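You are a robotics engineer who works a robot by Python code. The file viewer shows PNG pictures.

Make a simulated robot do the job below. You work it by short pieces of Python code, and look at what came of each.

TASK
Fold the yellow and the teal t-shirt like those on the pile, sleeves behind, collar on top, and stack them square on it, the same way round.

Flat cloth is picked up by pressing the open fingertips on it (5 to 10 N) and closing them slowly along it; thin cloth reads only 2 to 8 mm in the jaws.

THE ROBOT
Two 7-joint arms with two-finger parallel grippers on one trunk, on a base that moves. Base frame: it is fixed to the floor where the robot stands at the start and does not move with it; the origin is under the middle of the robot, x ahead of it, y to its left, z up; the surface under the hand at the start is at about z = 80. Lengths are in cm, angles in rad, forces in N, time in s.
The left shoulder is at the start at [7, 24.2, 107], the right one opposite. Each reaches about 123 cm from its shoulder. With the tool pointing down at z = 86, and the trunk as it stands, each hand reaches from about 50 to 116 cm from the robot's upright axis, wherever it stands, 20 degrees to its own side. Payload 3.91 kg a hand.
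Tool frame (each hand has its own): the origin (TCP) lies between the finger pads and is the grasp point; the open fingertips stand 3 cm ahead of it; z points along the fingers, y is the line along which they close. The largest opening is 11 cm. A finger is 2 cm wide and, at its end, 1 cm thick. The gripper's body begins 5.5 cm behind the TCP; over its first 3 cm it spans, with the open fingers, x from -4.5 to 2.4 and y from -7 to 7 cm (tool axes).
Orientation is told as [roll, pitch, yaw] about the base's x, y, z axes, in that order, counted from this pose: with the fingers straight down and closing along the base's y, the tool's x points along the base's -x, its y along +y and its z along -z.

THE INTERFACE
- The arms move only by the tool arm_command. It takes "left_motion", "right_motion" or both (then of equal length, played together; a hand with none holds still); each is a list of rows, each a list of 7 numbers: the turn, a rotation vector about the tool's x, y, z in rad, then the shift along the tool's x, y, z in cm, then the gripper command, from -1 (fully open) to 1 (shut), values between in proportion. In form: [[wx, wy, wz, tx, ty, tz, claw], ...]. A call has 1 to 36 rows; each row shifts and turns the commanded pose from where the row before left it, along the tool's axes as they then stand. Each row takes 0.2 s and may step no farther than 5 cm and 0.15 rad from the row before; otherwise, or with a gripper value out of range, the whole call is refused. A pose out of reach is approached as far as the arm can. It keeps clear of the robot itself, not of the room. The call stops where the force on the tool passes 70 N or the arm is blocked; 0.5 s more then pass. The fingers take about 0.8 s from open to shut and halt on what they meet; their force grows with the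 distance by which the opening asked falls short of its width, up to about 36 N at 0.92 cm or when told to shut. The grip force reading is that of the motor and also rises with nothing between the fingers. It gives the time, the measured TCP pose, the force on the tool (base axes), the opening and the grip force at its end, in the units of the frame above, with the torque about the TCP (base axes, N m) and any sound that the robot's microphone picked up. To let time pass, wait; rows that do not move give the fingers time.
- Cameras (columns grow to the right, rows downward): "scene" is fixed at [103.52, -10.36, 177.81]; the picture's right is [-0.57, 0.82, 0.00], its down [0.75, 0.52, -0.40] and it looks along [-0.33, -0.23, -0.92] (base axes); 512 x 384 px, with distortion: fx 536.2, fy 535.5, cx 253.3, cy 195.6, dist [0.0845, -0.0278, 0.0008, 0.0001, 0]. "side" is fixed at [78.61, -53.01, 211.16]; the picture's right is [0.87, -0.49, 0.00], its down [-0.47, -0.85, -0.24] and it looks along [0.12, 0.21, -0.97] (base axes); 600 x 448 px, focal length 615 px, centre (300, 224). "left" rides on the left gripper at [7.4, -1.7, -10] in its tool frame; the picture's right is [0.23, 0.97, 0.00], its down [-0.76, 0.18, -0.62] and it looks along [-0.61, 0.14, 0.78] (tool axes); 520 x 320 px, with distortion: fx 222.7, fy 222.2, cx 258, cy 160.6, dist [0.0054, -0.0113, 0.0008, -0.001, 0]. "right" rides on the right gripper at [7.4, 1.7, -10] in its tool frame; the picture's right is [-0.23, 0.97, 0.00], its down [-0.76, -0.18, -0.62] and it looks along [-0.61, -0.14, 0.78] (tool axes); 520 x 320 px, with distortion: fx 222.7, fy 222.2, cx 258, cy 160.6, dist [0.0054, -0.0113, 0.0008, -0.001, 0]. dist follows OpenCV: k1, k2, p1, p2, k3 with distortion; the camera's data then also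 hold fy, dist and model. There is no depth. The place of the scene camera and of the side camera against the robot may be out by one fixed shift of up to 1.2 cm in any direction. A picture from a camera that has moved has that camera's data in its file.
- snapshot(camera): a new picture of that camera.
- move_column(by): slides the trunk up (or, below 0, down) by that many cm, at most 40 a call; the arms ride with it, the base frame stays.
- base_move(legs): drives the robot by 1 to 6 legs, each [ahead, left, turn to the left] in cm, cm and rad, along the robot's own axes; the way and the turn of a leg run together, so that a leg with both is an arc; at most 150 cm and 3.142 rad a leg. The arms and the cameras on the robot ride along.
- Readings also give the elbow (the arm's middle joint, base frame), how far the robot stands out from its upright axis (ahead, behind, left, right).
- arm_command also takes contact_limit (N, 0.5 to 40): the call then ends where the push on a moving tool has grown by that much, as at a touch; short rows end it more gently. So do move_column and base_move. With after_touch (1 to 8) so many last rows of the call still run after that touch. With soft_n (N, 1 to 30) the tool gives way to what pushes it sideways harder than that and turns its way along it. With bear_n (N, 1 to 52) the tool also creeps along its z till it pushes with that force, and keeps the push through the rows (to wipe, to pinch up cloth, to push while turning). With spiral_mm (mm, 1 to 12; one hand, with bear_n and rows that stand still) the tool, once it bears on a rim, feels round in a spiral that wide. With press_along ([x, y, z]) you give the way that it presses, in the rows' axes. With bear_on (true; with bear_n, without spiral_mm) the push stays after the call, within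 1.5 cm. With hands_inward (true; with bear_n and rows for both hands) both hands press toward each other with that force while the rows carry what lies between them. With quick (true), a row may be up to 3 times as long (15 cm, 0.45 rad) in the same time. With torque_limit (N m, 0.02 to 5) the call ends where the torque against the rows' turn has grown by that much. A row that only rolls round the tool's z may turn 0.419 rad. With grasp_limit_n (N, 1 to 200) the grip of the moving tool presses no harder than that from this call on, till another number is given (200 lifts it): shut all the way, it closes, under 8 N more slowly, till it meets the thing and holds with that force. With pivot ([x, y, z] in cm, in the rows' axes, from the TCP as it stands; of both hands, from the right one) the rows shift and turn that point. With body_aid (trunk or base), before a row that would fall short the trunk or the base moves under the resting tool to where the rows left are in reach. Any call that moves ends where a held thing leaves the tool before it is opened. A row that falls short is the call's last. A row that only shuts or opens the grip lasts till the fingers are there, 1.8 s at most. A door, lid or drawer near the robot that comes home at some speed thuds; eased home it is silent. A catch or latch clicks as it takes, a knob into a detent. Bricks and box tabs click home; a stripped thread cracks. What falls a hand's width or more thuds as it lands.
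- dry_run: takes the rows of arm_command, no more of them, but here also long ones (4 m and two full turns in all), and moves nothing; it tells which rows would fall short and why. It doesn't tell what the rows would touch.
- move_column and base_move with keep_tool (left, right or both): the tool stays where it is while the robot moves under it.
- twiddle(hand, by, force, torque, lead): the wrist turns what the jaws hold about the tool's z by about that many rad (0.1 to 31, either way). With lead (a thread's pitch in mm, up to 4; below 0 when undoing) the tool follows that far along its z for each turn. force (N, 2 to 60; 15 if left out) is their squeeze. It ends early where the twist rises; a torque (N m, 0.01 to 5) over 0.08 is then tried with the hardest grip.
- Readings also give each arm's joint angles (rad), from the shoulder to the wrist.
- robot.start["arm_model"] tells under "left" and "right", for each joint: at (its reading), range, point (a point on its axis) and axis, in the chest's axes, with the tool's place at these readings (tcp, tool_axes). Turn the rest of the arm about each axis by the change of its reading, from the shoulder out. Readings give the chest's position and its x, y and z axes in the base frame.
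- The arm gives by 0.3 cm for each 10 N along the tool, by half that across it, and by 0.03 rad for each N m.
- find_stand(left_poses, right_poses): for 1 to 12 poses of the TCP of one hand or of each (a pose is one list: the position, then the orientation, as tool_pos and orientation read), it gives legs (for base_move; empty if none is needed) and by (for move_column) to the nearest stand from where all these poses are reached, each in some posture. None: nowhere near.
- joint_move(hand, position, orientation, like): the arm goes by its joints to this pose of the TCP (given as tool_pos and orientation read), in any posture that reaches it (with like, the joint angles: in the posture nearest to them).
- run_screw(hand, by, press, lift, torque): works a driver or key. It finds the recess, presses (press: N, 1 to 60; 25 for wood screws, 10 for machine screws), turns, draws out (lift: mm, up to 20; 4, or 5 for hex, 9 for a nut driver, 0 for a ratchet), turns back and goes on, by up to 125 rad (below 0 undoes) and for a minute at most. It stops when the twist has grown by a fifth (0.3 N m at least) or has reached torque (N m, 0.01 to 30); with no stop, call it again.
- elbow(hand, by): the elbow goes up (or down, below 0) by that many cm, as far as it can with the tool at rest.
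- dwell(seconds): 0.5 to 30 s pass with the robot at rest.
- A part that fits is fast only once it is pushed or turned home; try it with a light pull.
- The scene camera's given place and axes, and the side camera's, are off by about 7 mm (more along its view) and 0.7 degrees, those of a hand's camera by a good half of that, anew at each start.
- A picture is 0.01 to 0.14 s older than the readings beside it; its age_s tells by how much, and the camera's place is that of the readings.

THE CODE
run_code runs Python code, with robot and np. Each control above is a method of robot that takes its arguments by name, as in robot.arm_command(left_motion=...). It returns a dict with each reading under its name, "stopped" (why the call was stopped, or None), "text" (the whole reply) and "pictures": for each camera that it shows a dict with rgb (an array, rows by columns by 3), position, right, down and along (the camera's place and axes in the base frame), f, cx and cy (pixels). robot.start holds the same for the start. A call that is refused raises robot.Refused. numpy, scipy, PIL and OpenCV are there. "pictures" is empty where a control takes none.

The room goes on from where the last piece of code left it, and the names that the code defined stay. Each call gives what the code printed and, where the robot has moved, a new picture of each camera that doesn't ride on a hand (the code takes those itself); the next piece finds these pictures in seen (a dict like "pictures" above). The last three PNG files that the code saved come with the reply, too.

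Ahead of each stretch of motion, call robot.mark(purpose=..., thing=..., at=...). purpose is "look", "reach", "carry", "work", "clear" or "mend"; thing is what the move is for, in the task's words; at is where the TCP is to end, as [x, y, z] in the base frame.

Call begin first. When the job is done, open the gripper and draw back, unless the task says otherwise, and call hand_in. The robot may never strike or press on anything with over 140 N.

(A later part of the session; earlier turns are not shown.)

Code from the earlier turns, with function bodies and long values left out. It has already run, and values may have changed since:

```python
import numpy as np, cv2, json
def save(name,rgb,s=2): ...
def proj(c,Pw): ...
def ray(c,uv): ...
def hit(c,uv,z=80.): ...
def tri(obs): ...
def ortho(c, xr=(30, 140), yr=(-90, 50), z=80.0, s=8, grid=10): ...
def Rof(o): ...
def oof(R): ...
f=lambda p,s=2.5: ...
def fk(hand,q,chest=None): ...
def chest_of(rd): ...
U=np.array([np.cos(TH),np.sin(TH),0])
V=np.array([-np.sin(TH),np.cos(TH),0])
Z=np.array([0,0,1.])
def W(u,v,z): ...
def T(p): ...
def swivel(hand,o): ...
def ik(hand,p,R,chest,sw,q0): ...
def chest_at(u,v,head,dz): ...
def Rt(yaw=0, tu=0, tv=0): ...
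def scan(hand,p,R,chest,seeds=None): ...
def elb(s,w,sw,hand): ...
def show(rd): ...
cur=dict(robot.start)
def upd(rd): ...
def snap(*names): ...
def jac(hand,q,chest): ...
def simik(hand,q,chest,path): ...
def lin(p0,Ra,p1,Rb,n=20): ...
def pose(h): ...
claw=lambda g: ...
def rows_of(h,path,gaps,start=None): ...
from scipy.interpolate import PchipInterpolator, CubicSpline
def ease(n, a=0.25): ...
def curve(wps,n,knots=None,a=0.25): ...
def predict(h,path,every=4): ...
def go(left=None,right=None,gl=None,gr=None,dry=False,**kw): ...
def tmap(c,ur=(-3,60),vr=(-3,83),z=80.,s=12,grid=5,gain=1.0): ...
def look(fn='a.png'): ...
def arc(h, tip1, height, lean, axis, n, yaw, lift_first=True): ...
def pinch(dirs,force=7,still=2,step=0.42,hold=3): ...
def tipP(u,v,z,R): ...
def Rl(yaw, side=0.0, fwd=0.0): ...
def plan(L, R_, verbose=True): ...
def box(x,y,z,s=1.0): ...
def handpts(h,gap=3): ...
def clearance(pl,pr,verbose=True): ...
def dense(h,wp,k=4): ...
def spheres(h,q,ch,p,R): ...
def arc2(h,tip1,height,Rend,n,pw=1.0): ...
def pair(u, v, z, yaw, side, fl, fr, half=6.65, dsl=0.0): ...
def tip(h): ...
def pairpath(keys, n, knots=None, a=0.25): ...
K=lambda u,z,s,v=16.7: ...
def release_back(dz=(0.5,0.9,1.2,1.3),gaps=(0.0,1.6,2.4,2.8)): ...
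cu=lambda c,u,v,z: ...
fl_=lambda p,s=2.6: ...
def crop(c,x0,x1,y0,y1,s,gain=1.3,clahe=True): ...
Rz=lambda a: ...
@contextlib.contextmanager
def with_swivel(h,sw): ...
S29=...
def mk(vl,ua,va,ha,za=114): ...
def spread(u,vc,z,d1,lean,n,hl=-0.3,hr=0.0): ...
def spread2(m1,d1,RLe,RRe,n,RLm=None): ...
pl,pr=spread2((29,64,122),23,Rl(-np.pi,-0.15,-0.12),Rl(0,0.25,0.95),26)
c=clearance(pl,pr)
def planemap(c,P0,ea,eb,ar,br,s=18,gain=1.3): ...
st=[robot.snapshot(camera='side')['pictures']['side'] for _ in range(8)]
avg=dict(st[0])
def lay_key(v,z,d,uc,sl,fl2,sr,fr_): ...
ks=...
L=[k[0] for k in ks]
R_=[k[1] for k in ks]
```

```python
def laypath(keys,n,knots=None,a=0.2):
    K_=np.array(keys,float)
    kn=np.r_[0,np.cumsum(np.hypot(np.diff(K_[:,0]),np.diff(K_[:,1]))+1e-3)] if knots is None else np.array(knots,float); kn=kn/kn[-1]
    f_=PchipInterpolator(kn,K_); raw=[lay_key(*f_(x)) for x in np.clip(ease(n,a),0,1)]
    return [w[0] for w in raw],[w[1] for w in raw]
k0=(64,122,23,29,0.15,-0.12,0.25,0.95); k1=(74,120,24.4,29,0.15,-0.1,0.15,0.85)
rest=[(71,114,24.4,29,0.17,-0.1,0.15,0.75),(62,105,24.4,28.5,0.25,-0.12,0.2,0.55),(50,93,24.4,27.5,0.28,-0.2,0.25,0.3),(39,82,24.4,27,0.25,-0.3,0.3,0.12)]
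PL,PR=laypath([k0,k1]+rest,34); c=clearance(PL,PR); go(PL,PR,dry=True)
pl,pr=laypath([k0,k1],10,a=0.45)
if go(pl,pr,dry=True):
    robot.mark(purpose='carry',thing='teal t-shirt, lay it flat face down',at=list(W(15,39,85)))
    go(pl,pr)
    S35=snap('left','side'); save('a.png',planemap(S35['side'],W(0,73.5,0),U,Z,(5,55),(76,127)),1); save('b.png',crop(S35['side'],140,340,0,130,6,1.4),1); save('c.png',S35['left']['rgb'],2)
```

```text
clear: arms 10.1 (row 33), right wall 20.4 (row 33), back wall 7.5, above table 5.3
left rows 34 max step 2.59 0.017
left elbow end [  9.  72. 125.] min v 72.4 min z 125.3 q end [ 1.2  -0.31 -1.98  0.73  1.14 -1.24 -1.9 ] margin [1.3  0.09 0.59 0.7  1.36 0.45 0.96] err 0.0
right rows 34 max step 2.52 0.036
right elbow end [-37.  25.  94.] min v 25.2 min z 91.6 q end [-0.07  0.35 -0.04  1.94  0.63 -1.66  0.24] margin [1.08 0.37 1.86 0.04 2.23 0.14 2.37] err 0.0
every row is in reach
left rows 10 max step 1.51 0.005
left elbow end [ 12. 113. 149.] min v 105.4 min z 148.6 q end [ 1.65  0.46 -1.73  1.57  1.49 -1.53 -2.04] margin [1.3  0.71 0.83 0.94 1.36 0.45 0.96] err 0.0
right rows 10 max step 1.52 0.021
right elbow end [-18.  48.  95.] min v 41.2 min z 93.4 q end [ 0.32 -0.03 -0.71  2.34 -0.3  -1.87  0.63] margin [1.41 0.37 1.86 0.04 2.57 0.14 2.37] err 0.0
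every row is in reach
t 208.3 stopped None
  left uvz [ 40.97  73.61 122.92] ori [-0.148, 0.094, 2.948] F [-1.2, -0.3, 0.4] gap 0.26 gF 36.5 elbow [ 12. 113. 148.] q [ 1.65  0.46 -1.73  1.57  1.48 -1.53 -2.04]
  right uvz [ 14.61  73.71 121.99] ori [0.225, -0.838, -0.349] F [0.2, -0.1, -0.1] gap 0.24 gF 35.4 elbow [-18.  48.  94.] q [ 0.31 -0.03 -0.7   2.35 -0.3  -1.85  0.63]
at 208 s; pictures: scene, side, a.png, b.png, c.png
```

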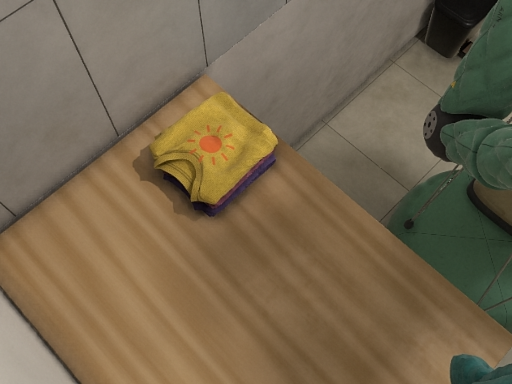

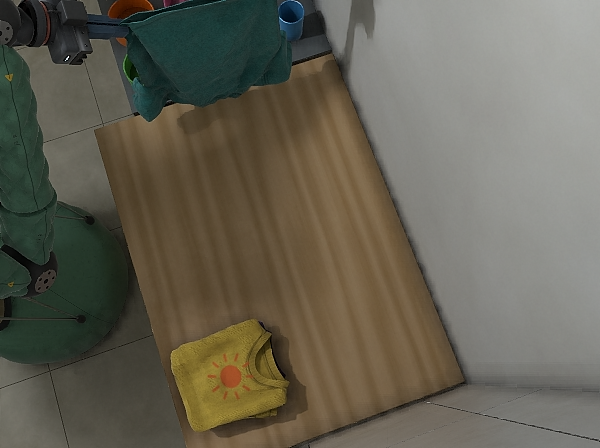

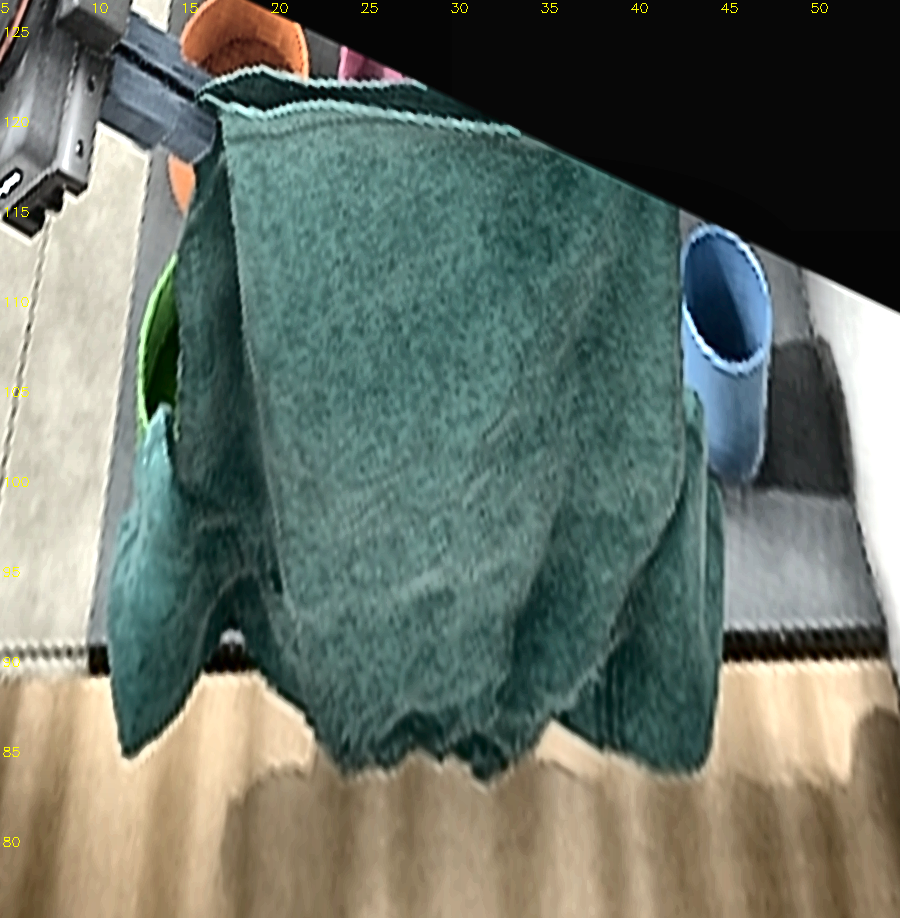

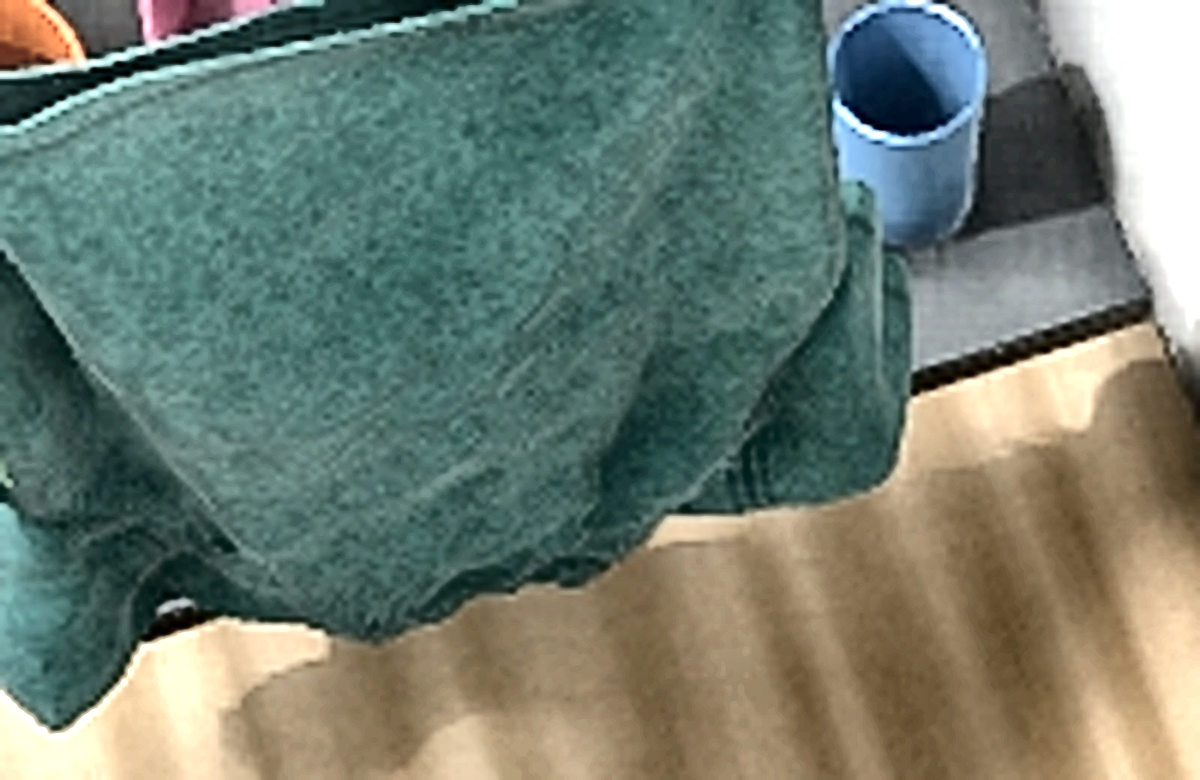

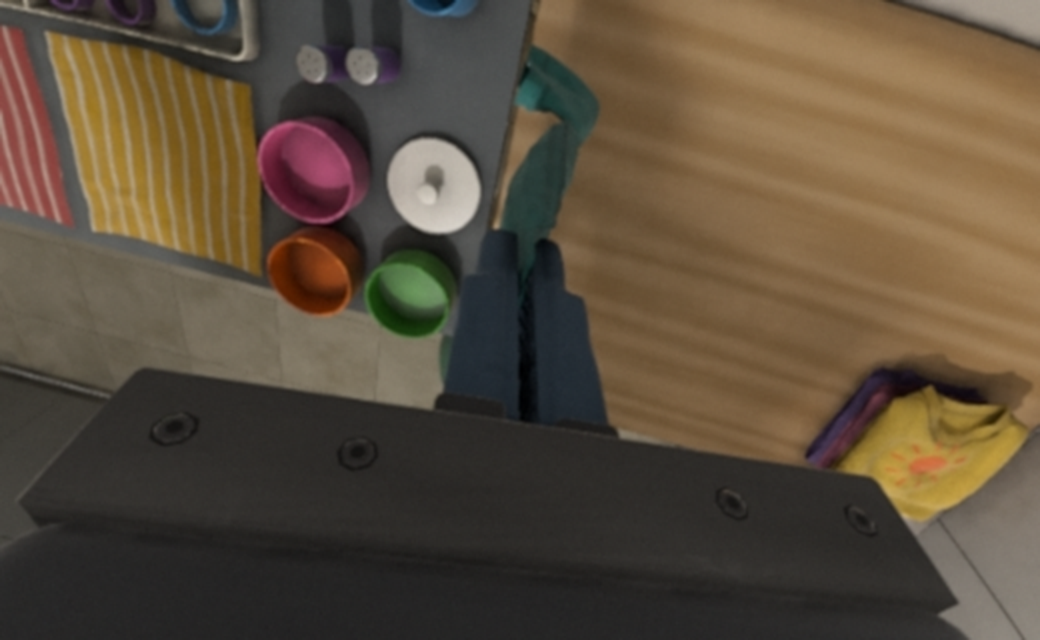

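```python
keys=[k1,(73.5,116.5,24.5,28,0.15,-0.1,0.15,0.8),(69.5,112,24.6,27.6,0.18,-0.11,0.16,0.7),(62,105,24.6,27.4,0.24,-0.13,0.2,0.55),(55,98.5,24.6,27.2,0.26,-0.17,0.22,0.4)]
pl,pr=laypath(keys,15); c=clearance(pl,pr)
if go(pl,pr,dry=True):
    go(pl,pr)
    S36=look(); S36.update(snap('scene','side')); save('b.png',tmap(S36['side'],(-3,60),(25,83),80.5,14,5,1.5),1)
```

```text
clear: arms 16.2 (row 14), right wall 28.6 (row 14), back wall 7.8, above table 5.3
left rows 15 max step 2.48 0.016
left elbow end [ 16.  93. 137.] min v 92.6 min z 136.8 q end [ 1.44  0.07 -1.87  1.28  1.28 -1.43 -1.87] margin [1.32 0.47 0.69 0.93 1.38 0.48 0.97] err 0.0
right rows 15 max step 2.41 0.039
right elbow end [-33.  33.  92.] min v 33.3 min z 91.6 q end [ 0.01  0.21 -0.27  2.27  0.28 -1.76  0.49] margin [1.17 0.37 1.86 0.16 2.57 0.15 2.37] err 0.0
every row is in reach
t 213.6 stopped None
  left uvz [ 38.98  54.17 101.38] ori [-0.262, 0.166, 2.913] F [-0.7, -0.8, 0.7] gap 0.26 gF 35.6 elbow [ 16.  93. 137.] q [ 1.44  0.07 -1.88  1.29  1.28 -1.42 -1.87]
  right uvz [ 13.69  54.4  101.18] ori [0.239, -0.389, -0.281] F [0.2, -0.2, -0.1] gap 0.24 gF 35.9 elbow [-33.  33.  92.] q [ 0.02  0.21 -0.28  2.27  0.26 -1.75  0.5 ]
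at 214 s; pictures: scene, side, a.png, b.png
```

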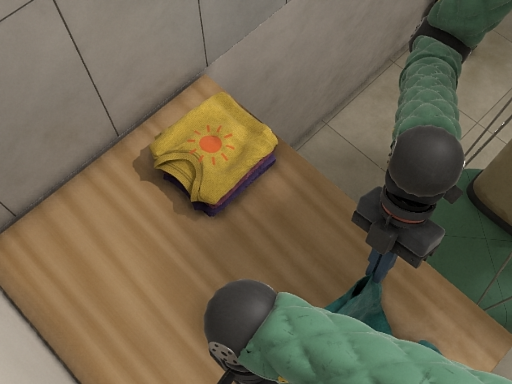

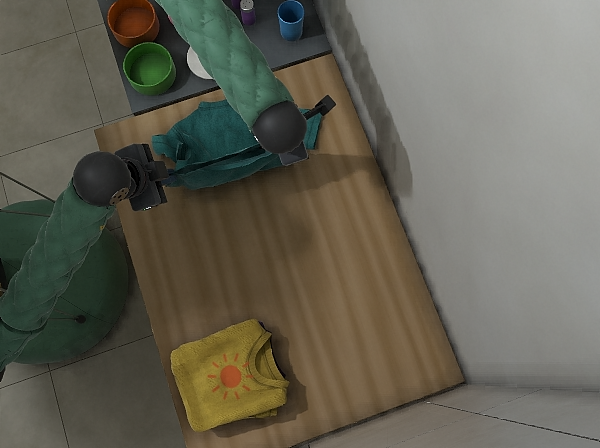

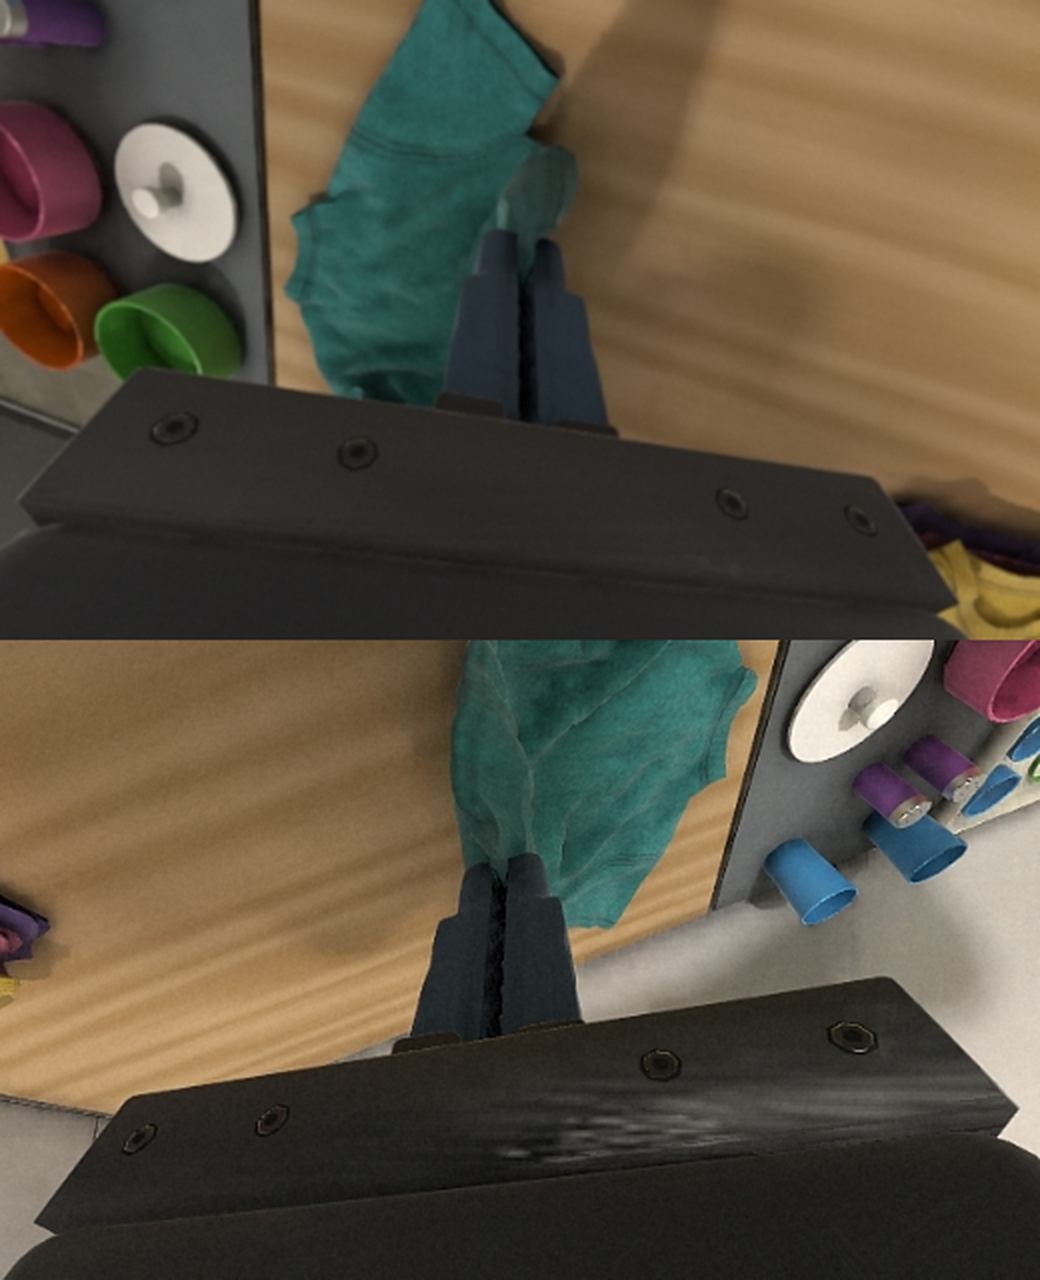

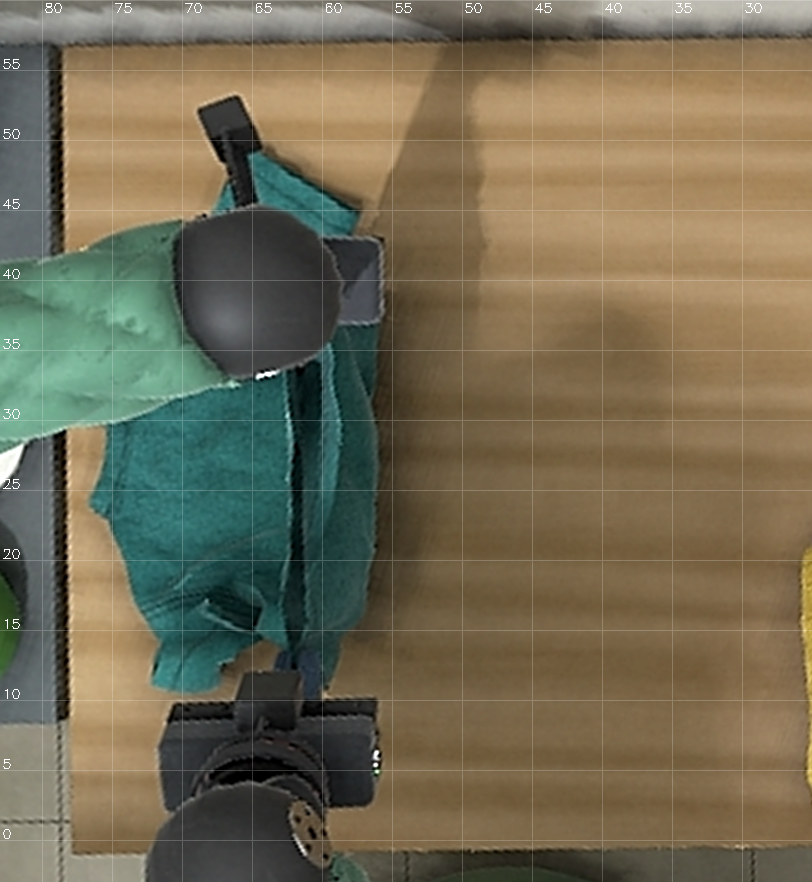

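```python
keys=[(55,98.5,24.6,27.2,0.26,-0.17,0.22,0.4),(47.5,90.5,24.6,27.2,0.26,-0.24,0.26,0.22),(41.5,84,24.6,27.2,0.24,-0.3,0.3,0.12),(37.8,81.6,24.6,27.2,0.22,-0.34,0.3,0.08)]
pl,pr=laypath(keys,14); c=clearance(pl,pr)
if go(pl,pr,dry=True):
    go(pl,pr)
    S37=look(); S37.update(snap('scene','side')); save('b.png',np.hstack([tmap(S37['side'],(-3,60),(25,83),80.5,12,5,1.5),tmap(S37['scene'],(-3,60),(25,83),80.5,12,5,1.3)]),1)
```

```text
clear: arms 8.9 (row 13), right wall 19.7 (row 13), back wall 10.2, above table 5.5
left rows 14 max step 2.04 0.019
left elbow end [  8.  72. 125.] min v 71.7 min z 124.9 q end [ 1.19 -0.32 -1.98  0.71  1.1  -1.19 -1.89] margin [1.53 0.08 0.58 0.68 1.58 0.59 1.12] err 0.0
right rows 14 max step 2.06 0.036
right elbow end [-36.  25.  94.] min v 24.5 min z 91.9 q end [-0.05  0.36 -0.04  1.91  0.65 -1.69  0.23] margin [1.1  0.62 2.29 0.25 2.21 0.24 2.51] err 0.0
every row is in reach
t 217.2 stopped None
  left uvz [38.61 37.21 84.19] ori [-0.237, 0.335, 2.887] F [-0.8, -0.6, 0.3] gap 0.26 gF 35.6 elbow [  8.  72. 125.] q [ 1.19 -0.32 -1.99  0.71  1.1  -1.18 -1.88]
  right uvz [14.76 37.04 84.48] ori [0.297, -0.079, -0.197] F [0.5, 0.1, -0.1] gap 0.24 gF 35.9 elbow [-36.  24.  94.] q [-0.05  0.37 -0.06  1.91  0.65 -1.68  0.23]
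at 217 s; pictures: scene, side, a.png, b.png
```

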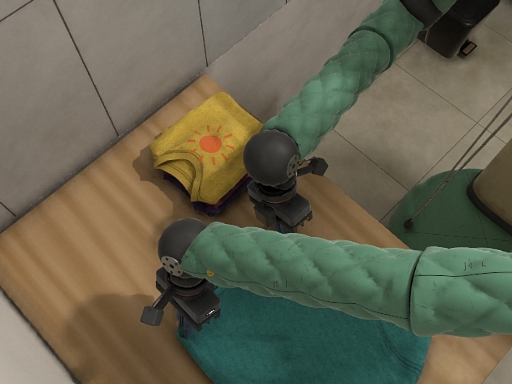

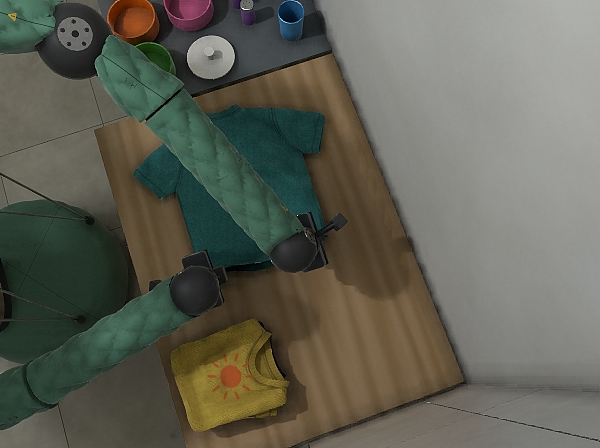

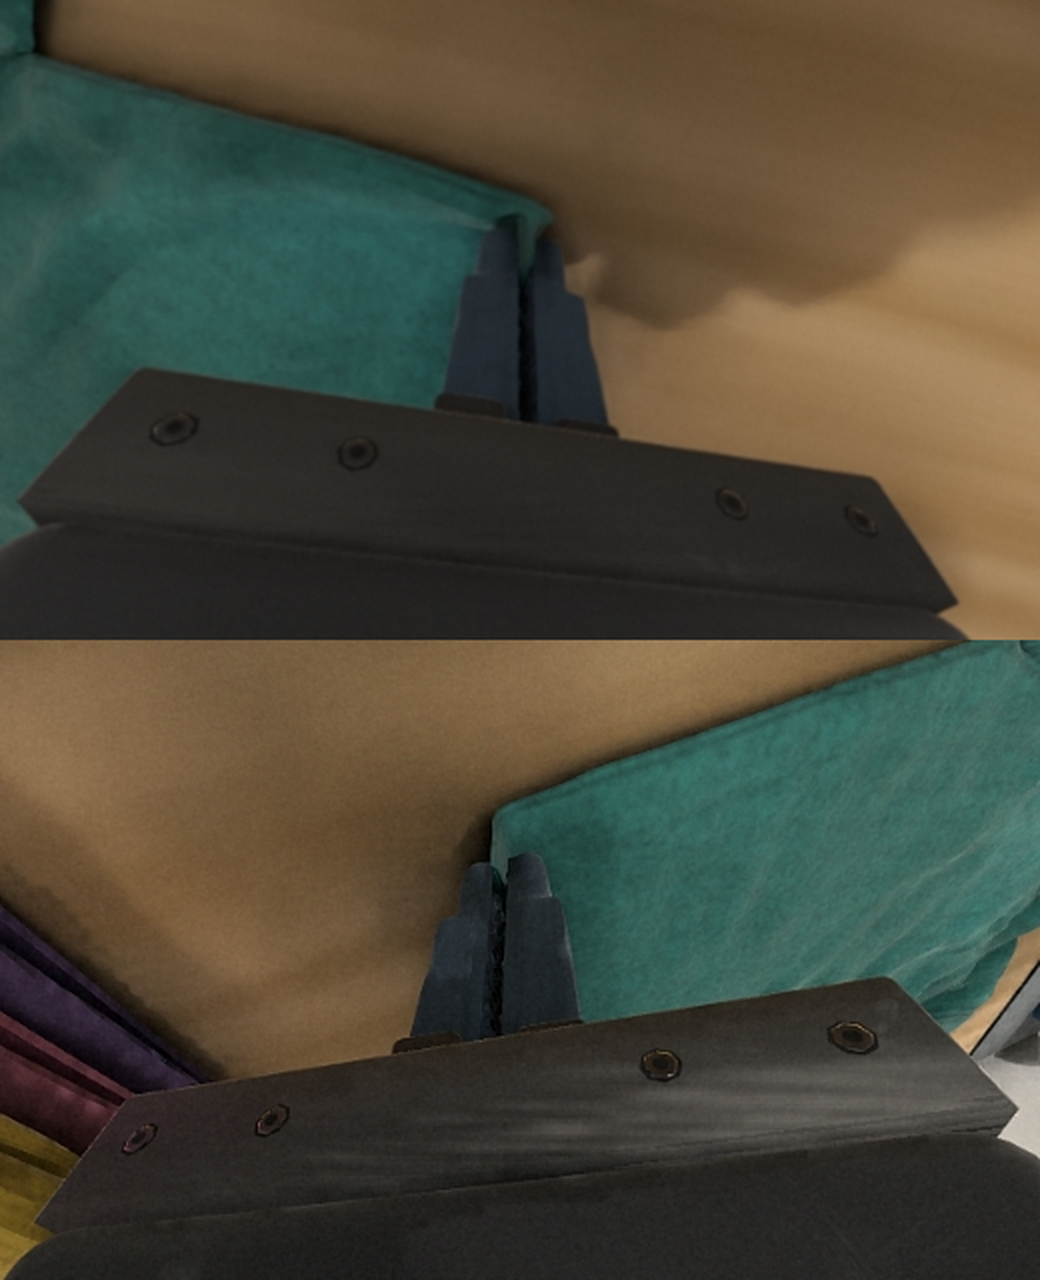

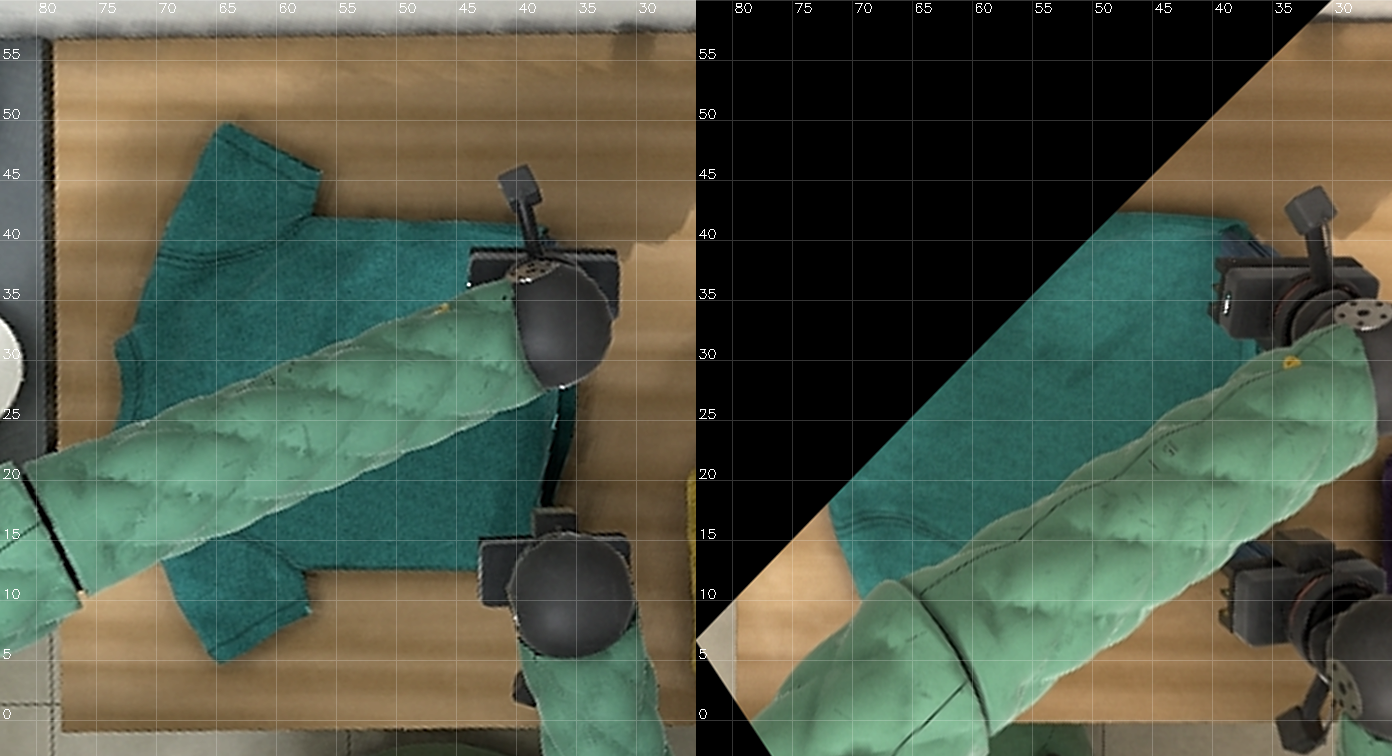

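```python
(p1,R1),(p2,R2)=pose('left'),pose('right'); n=22
RL=Rt(-np.pi/2); RRm=Rt(-np.pi/2)
pl=[(p1,R1),(p1+.1*Z,R1),(p1+.3*Z-.3*V,R1)]+curve([(p1+.3*Z-.3*V,R1),(p1+5*Z-1.0*V,R1),tipP(27,52,92,Rt(-2.4,0.15)),tipP(9.2,62.2,86,RL)],n,knots=[0,.17,.55,1],a=0.2)
pr=[(p2,R2),(p2+.1*Z,R2),(p2+.3*Z-.3*V,R2)]+curve([(p2+.3*Z-.3*V,R2),(p2+5*Z-1.0*V,R2),tipP(15,37.2,86,RRm)],n,knots=[0,.17,1],a=0.2)
gl=np.r_[1.4,2.6,np.full(n+1,3.3)]; gr=np.r_[1.4,2.2,np.full(n+1,2.6)]
c=clearance(pl,pr)
if go(pl,pr,gl,gr,dry=True) and c[:,:2].min()>2:
    robot.mark(purpose='reach',thing='teal t-shirt, near sleeve and hem corner',at=list(W(9.2,62.2,83.3)))
    go(pl,pr,gl,gr)
    S38=look(); S38.update(snap('scene','side')); save('b.png',np.hstack([tmap(S38['side'],(-3,60),(25,83),80.3,12,5,1.5),tmap(S38['scene'],(-3,60),(25,83),80.3,12,5,1.3)]),1)
    save('c.png',np.hstack([tmap(S38['left'],(0,32),(48,76),80.3,22,2,1.3),tmap(S38['right'],(0,32),(24,50),80.3,22,2,1.3)]),1)
```

```text
clear: arms 7.2 (row 12), right wall 18.1 (row 6), back wall 12.4, above table 4.5
left rows 25 max step 3.76 0.118
left elbow end [  6. 111. 120.] min v 71.1 min z 120.2 q end [ 1.07  0.43 -1.75  1.92  1.   -1.38  0.01] margin [1.66 0.08 0.58 0.59 1.71 0.62 1.11] err 0.0
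right rows 25 max step 1.53 0.102
right elbow end [-32.  28.  93.] min v 22.9 min z 90.8 q end [ 0.03  0.28 -0.09  1.97  0.3  -1.97  1.78] margin [1.11 0.43 2.46 0.51 2.18 0.01 1.23] err 0.0
every row is in reach
t 223.0 stopped None
  left uvz [ 9.2  62.26 89.15] ori [-0.003, 0.0, -1.749] F [0.0, -0.2, 0.2] gap 3.26 gF 0.0 elbow [  6. 111. 120.] q [ 1.06  0.42 -1.74  1.92  0.99 -1.39  0.02]
  right uvz [15.06 37.16 88.98] ori [-0.005, 0.004, -1.752] F [-0.2, 0.2, 0.0] gap 2.55 gF 0.2 elbow [-32.  43.  91.] q [ 0.04 -0.    0.13  1.97 -0.   -2.    1.44]
at 223 s; pictures: scene, side, a.png, b.png, c.png
```

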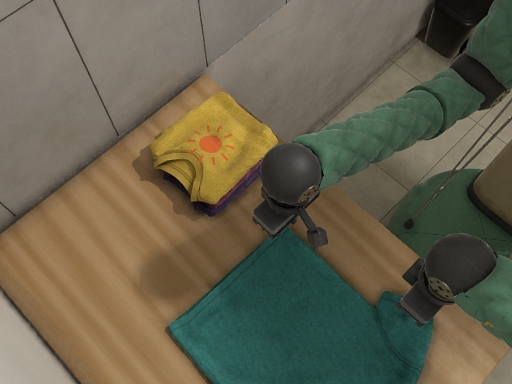

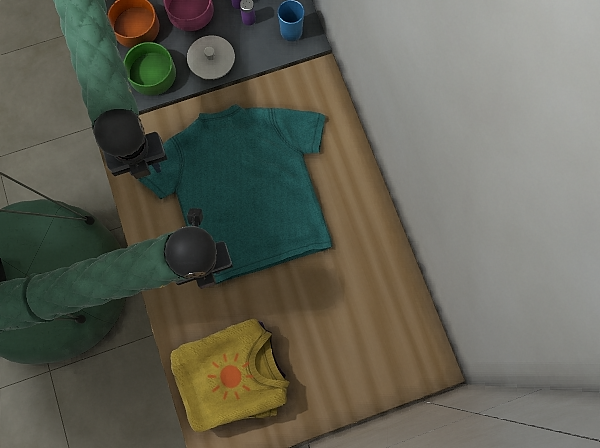

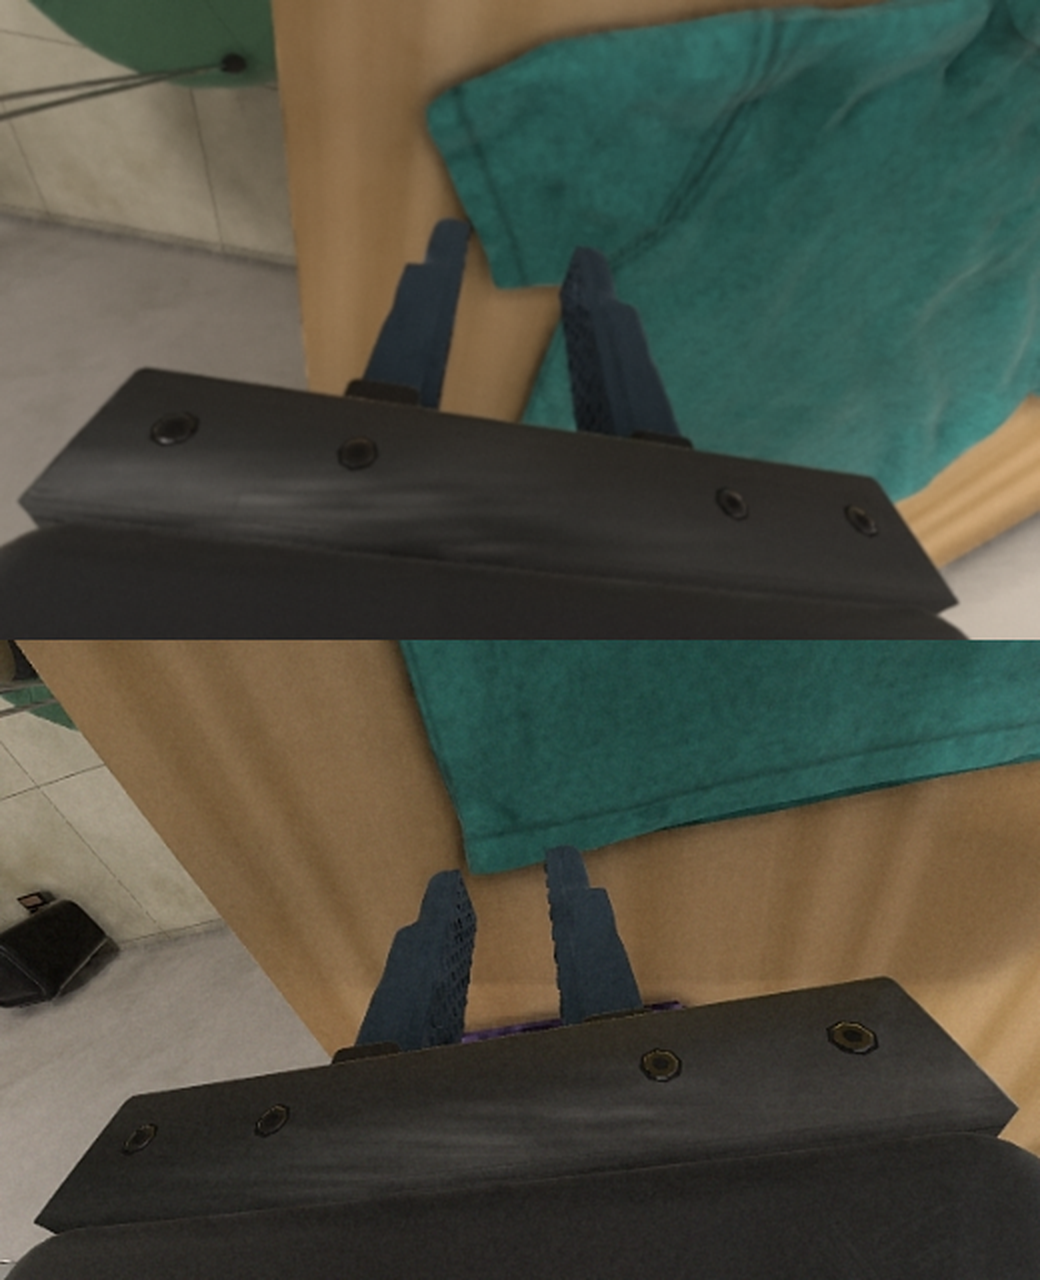

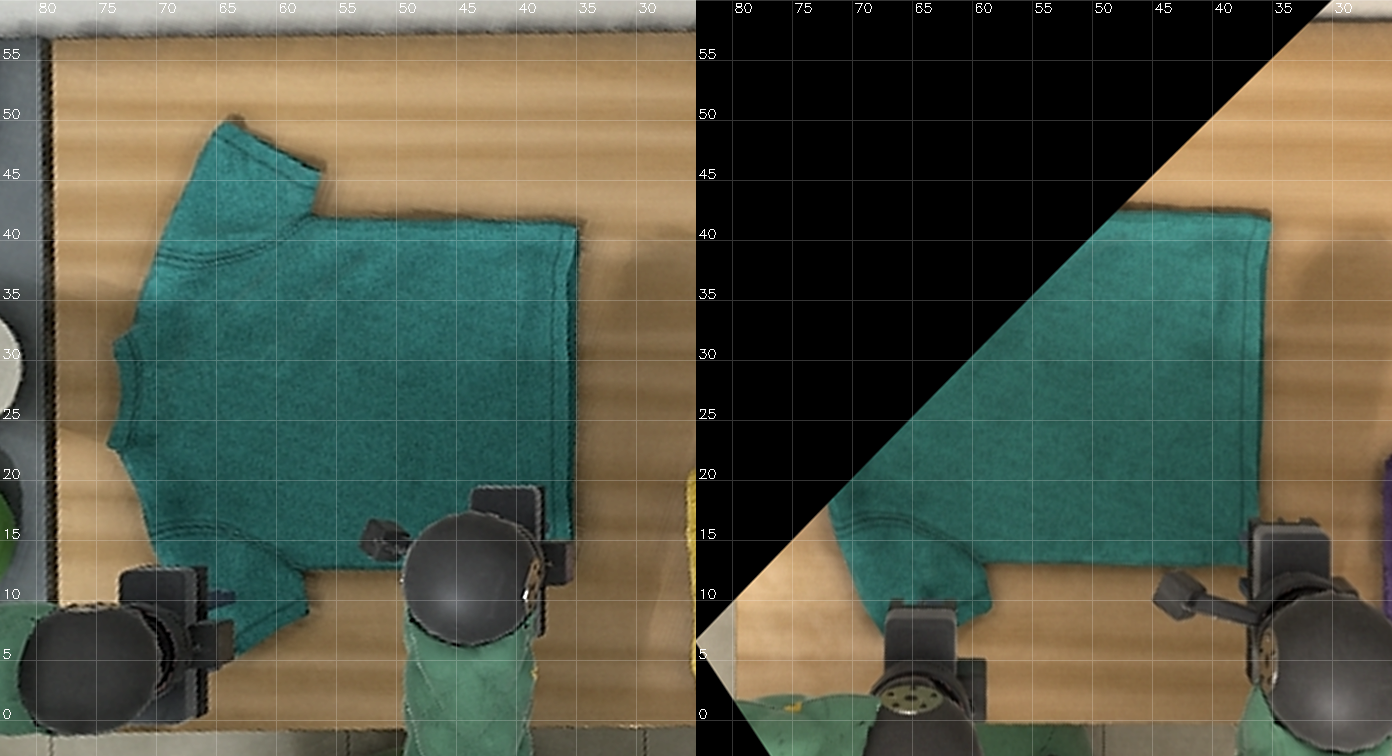

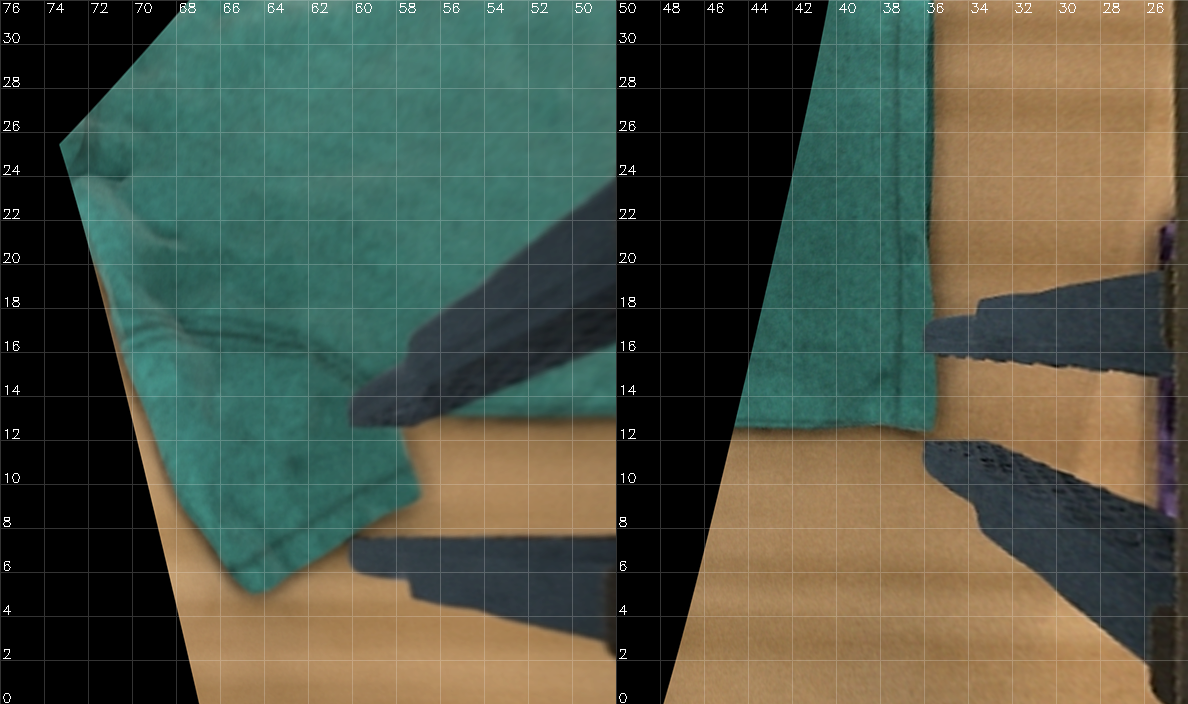

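```python
go(curve([pose('left'),(W(8.9,62.3,83.5),RL)],6),curve([pose('right'),(W(14.25,37.3,83.5),RRm)],6))
rd=pinch({'left':1.45*U,'right':1.1*U})
S39=look(); S39.update(snap('side')); save('b.png',tmap(S39['side'],(-3,60),(25,83),80.3,14,5,1.5),1)
```

```text
t 224.5 stopped None
  left uvz [ 8.9  62.37 83.54] ori [-0.003, 0.0, -1.751] F [-0.1, -0.3, 0.1] gap 3.26 gF 0.2 elbow [  5. 110. 117.] q [ 1.01  0.4  -1.78  1.84  0.94 -1.33 -0.  ]
  right uvz [14.22 37.34 83.54] ori [-0.002, -0.002, -1.752] F [0.1, 0.2, 0.0] gap 2.55 gF 0.2 elbow [-35.  44.  91.] q [-0.01 -0.01  0.13  1.91 -0.01 -1.89  1.44]
t 227.3 stopped None
  left uvz [10.28 62.31 83.21] ori [-0.005, -0.004, -1.752] F [-1.4, -0.3, 6.3] gap 0.31 gF 36.1 elbow [  5. 110. 117.] q [ 1.01  0.4  -1.78  1.81  0.95 -1.32 -0.04]
  right uvz [15.38 37.39 83.24] ori [0.009, -0.003, -1.752] F [-1.4, 0.3, 7.4] gap 0.35 gF 25.5 elbow [-34.  44.  91.] q [ 0.01 -0.01  0.13  1.88 -0.02 -1.87  1.44]
at 227 s; pictures: scene, side, a.png, b.png
```

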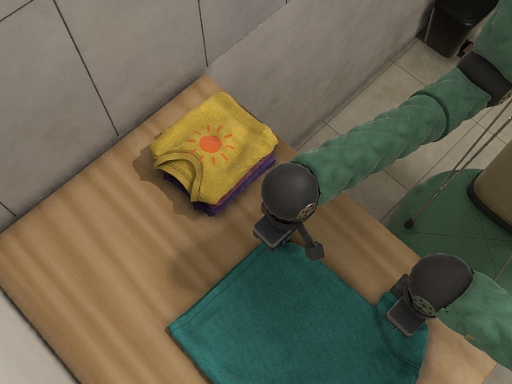

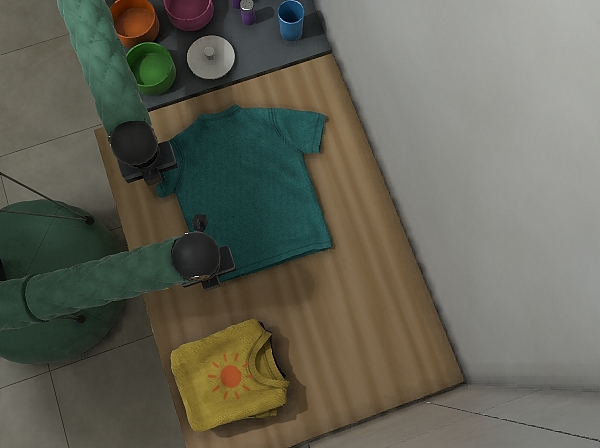

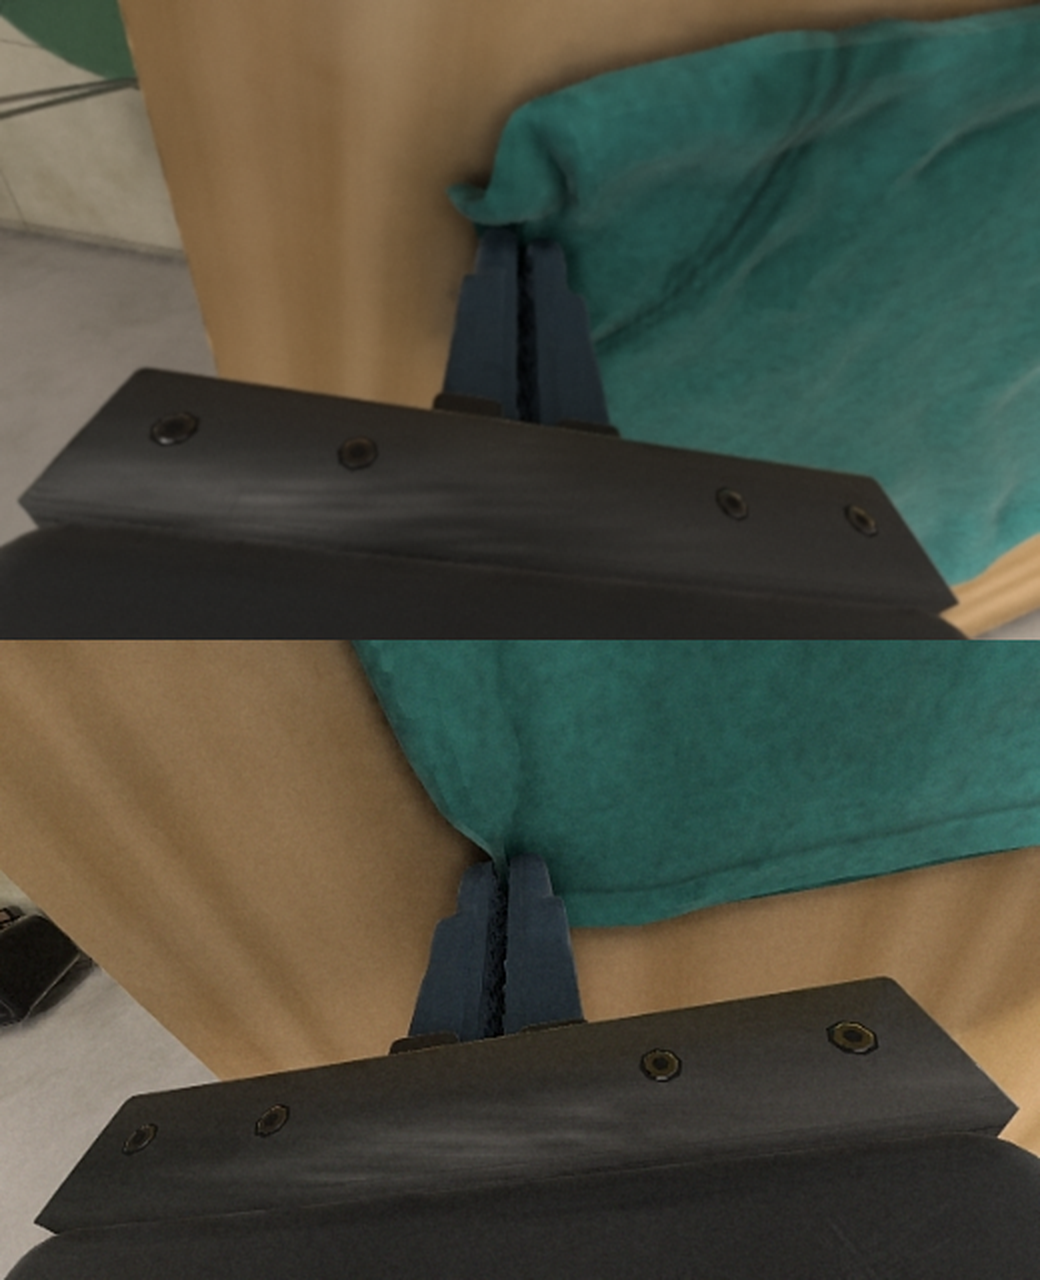

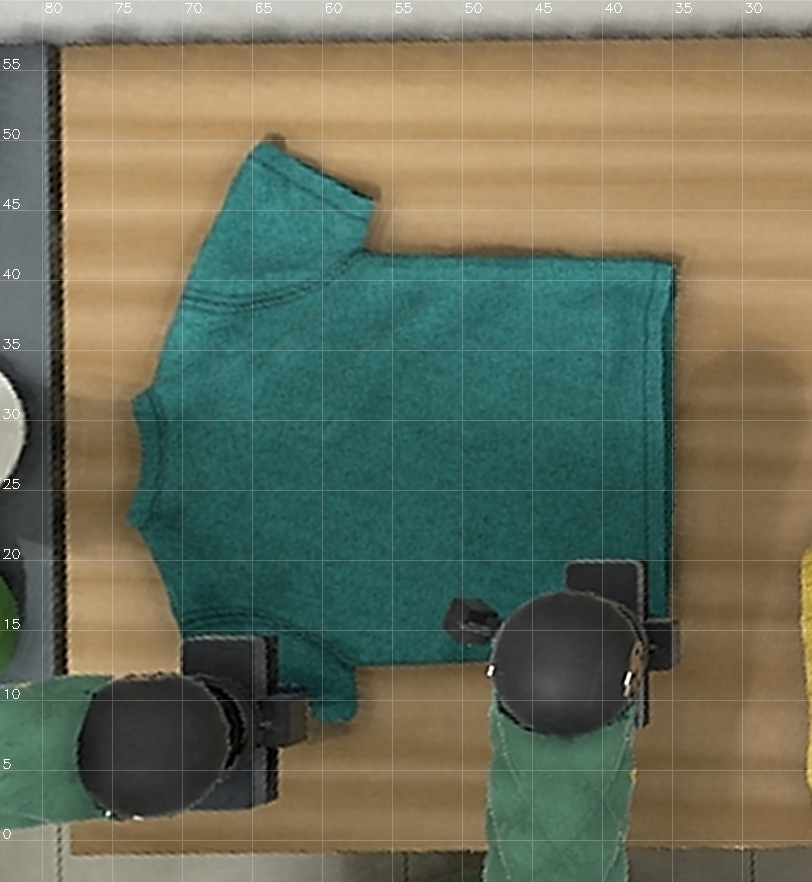

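```python
n=14
pl=arc('left',(26.9,62.3,81.8),5.8,-0.6,(1,0),n,-np.pi/2)
pr=arc('right',(21.3,37.4,81.4),2.3,-0.08,(1,0),n,-np.pi/2)
c=clearance(pl,pr)
if go(pl,pr,dry=True):
    robot.mark(purpose='work',thing='teal t-shirt, fold near side and sleeve',at=list(pl[-1][0]))
    go(pl,pr)
    S40=look(); S40.update(snap('side')); save('b.png',tmap(S40['side'],(-3,60),(25,83),80.8,14,5,1.5),1)
```

```text
clear: arms 10.4 (row 11), right wall 33.4 (row 0), back wall 13.5, above table 4.6
left rows 14 max step 2.32 0.05
left elbow end [  9.  98. 119.] min v 98.0 min z 117.6 q end [ 1.06  0.18 -1.6   1.05  1.65 -1.61 -0.7 ] margin [1.87 0.58 0.8  0.71 1.21 0.4  2.3 ] err 0.0
right rows 14 max step 0.82 0.011
right elbow end [-26.  43.  92.] min v 43.1 min z 90.9 q end [ 0.16  0.    0.12  1.73 -0.03 -1.97  1.45] margin [1.17 0.39 2.43 0.64 2.83 0.02 1.56] err 0.0
every row is in reach
t 230.6 stopped None
  left uvz [28.54 62.27 84.04] ori [-0.59, 0.002, -1.749] F [1.4, -0.2, 0.8] gap 0.29 gF 35.8 elbow [  9.  99. 118.] q [ 1.05  0.19 -1.59  1.08  1.63 -1.6  -0.68]
  right uvz [21.49 37.32 84.11] ori [-0.084, 0.002, -1.751] F [-0.2, 0.6, 1.3] gap 0.33 gF 25.1 elbow [-26.  44.  92.] q [ 0.15 -0.01  0.13  1.74 -0.04 -1.96  1.44]
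at 231 s; pictures: scene, side, a.png, b.png
```

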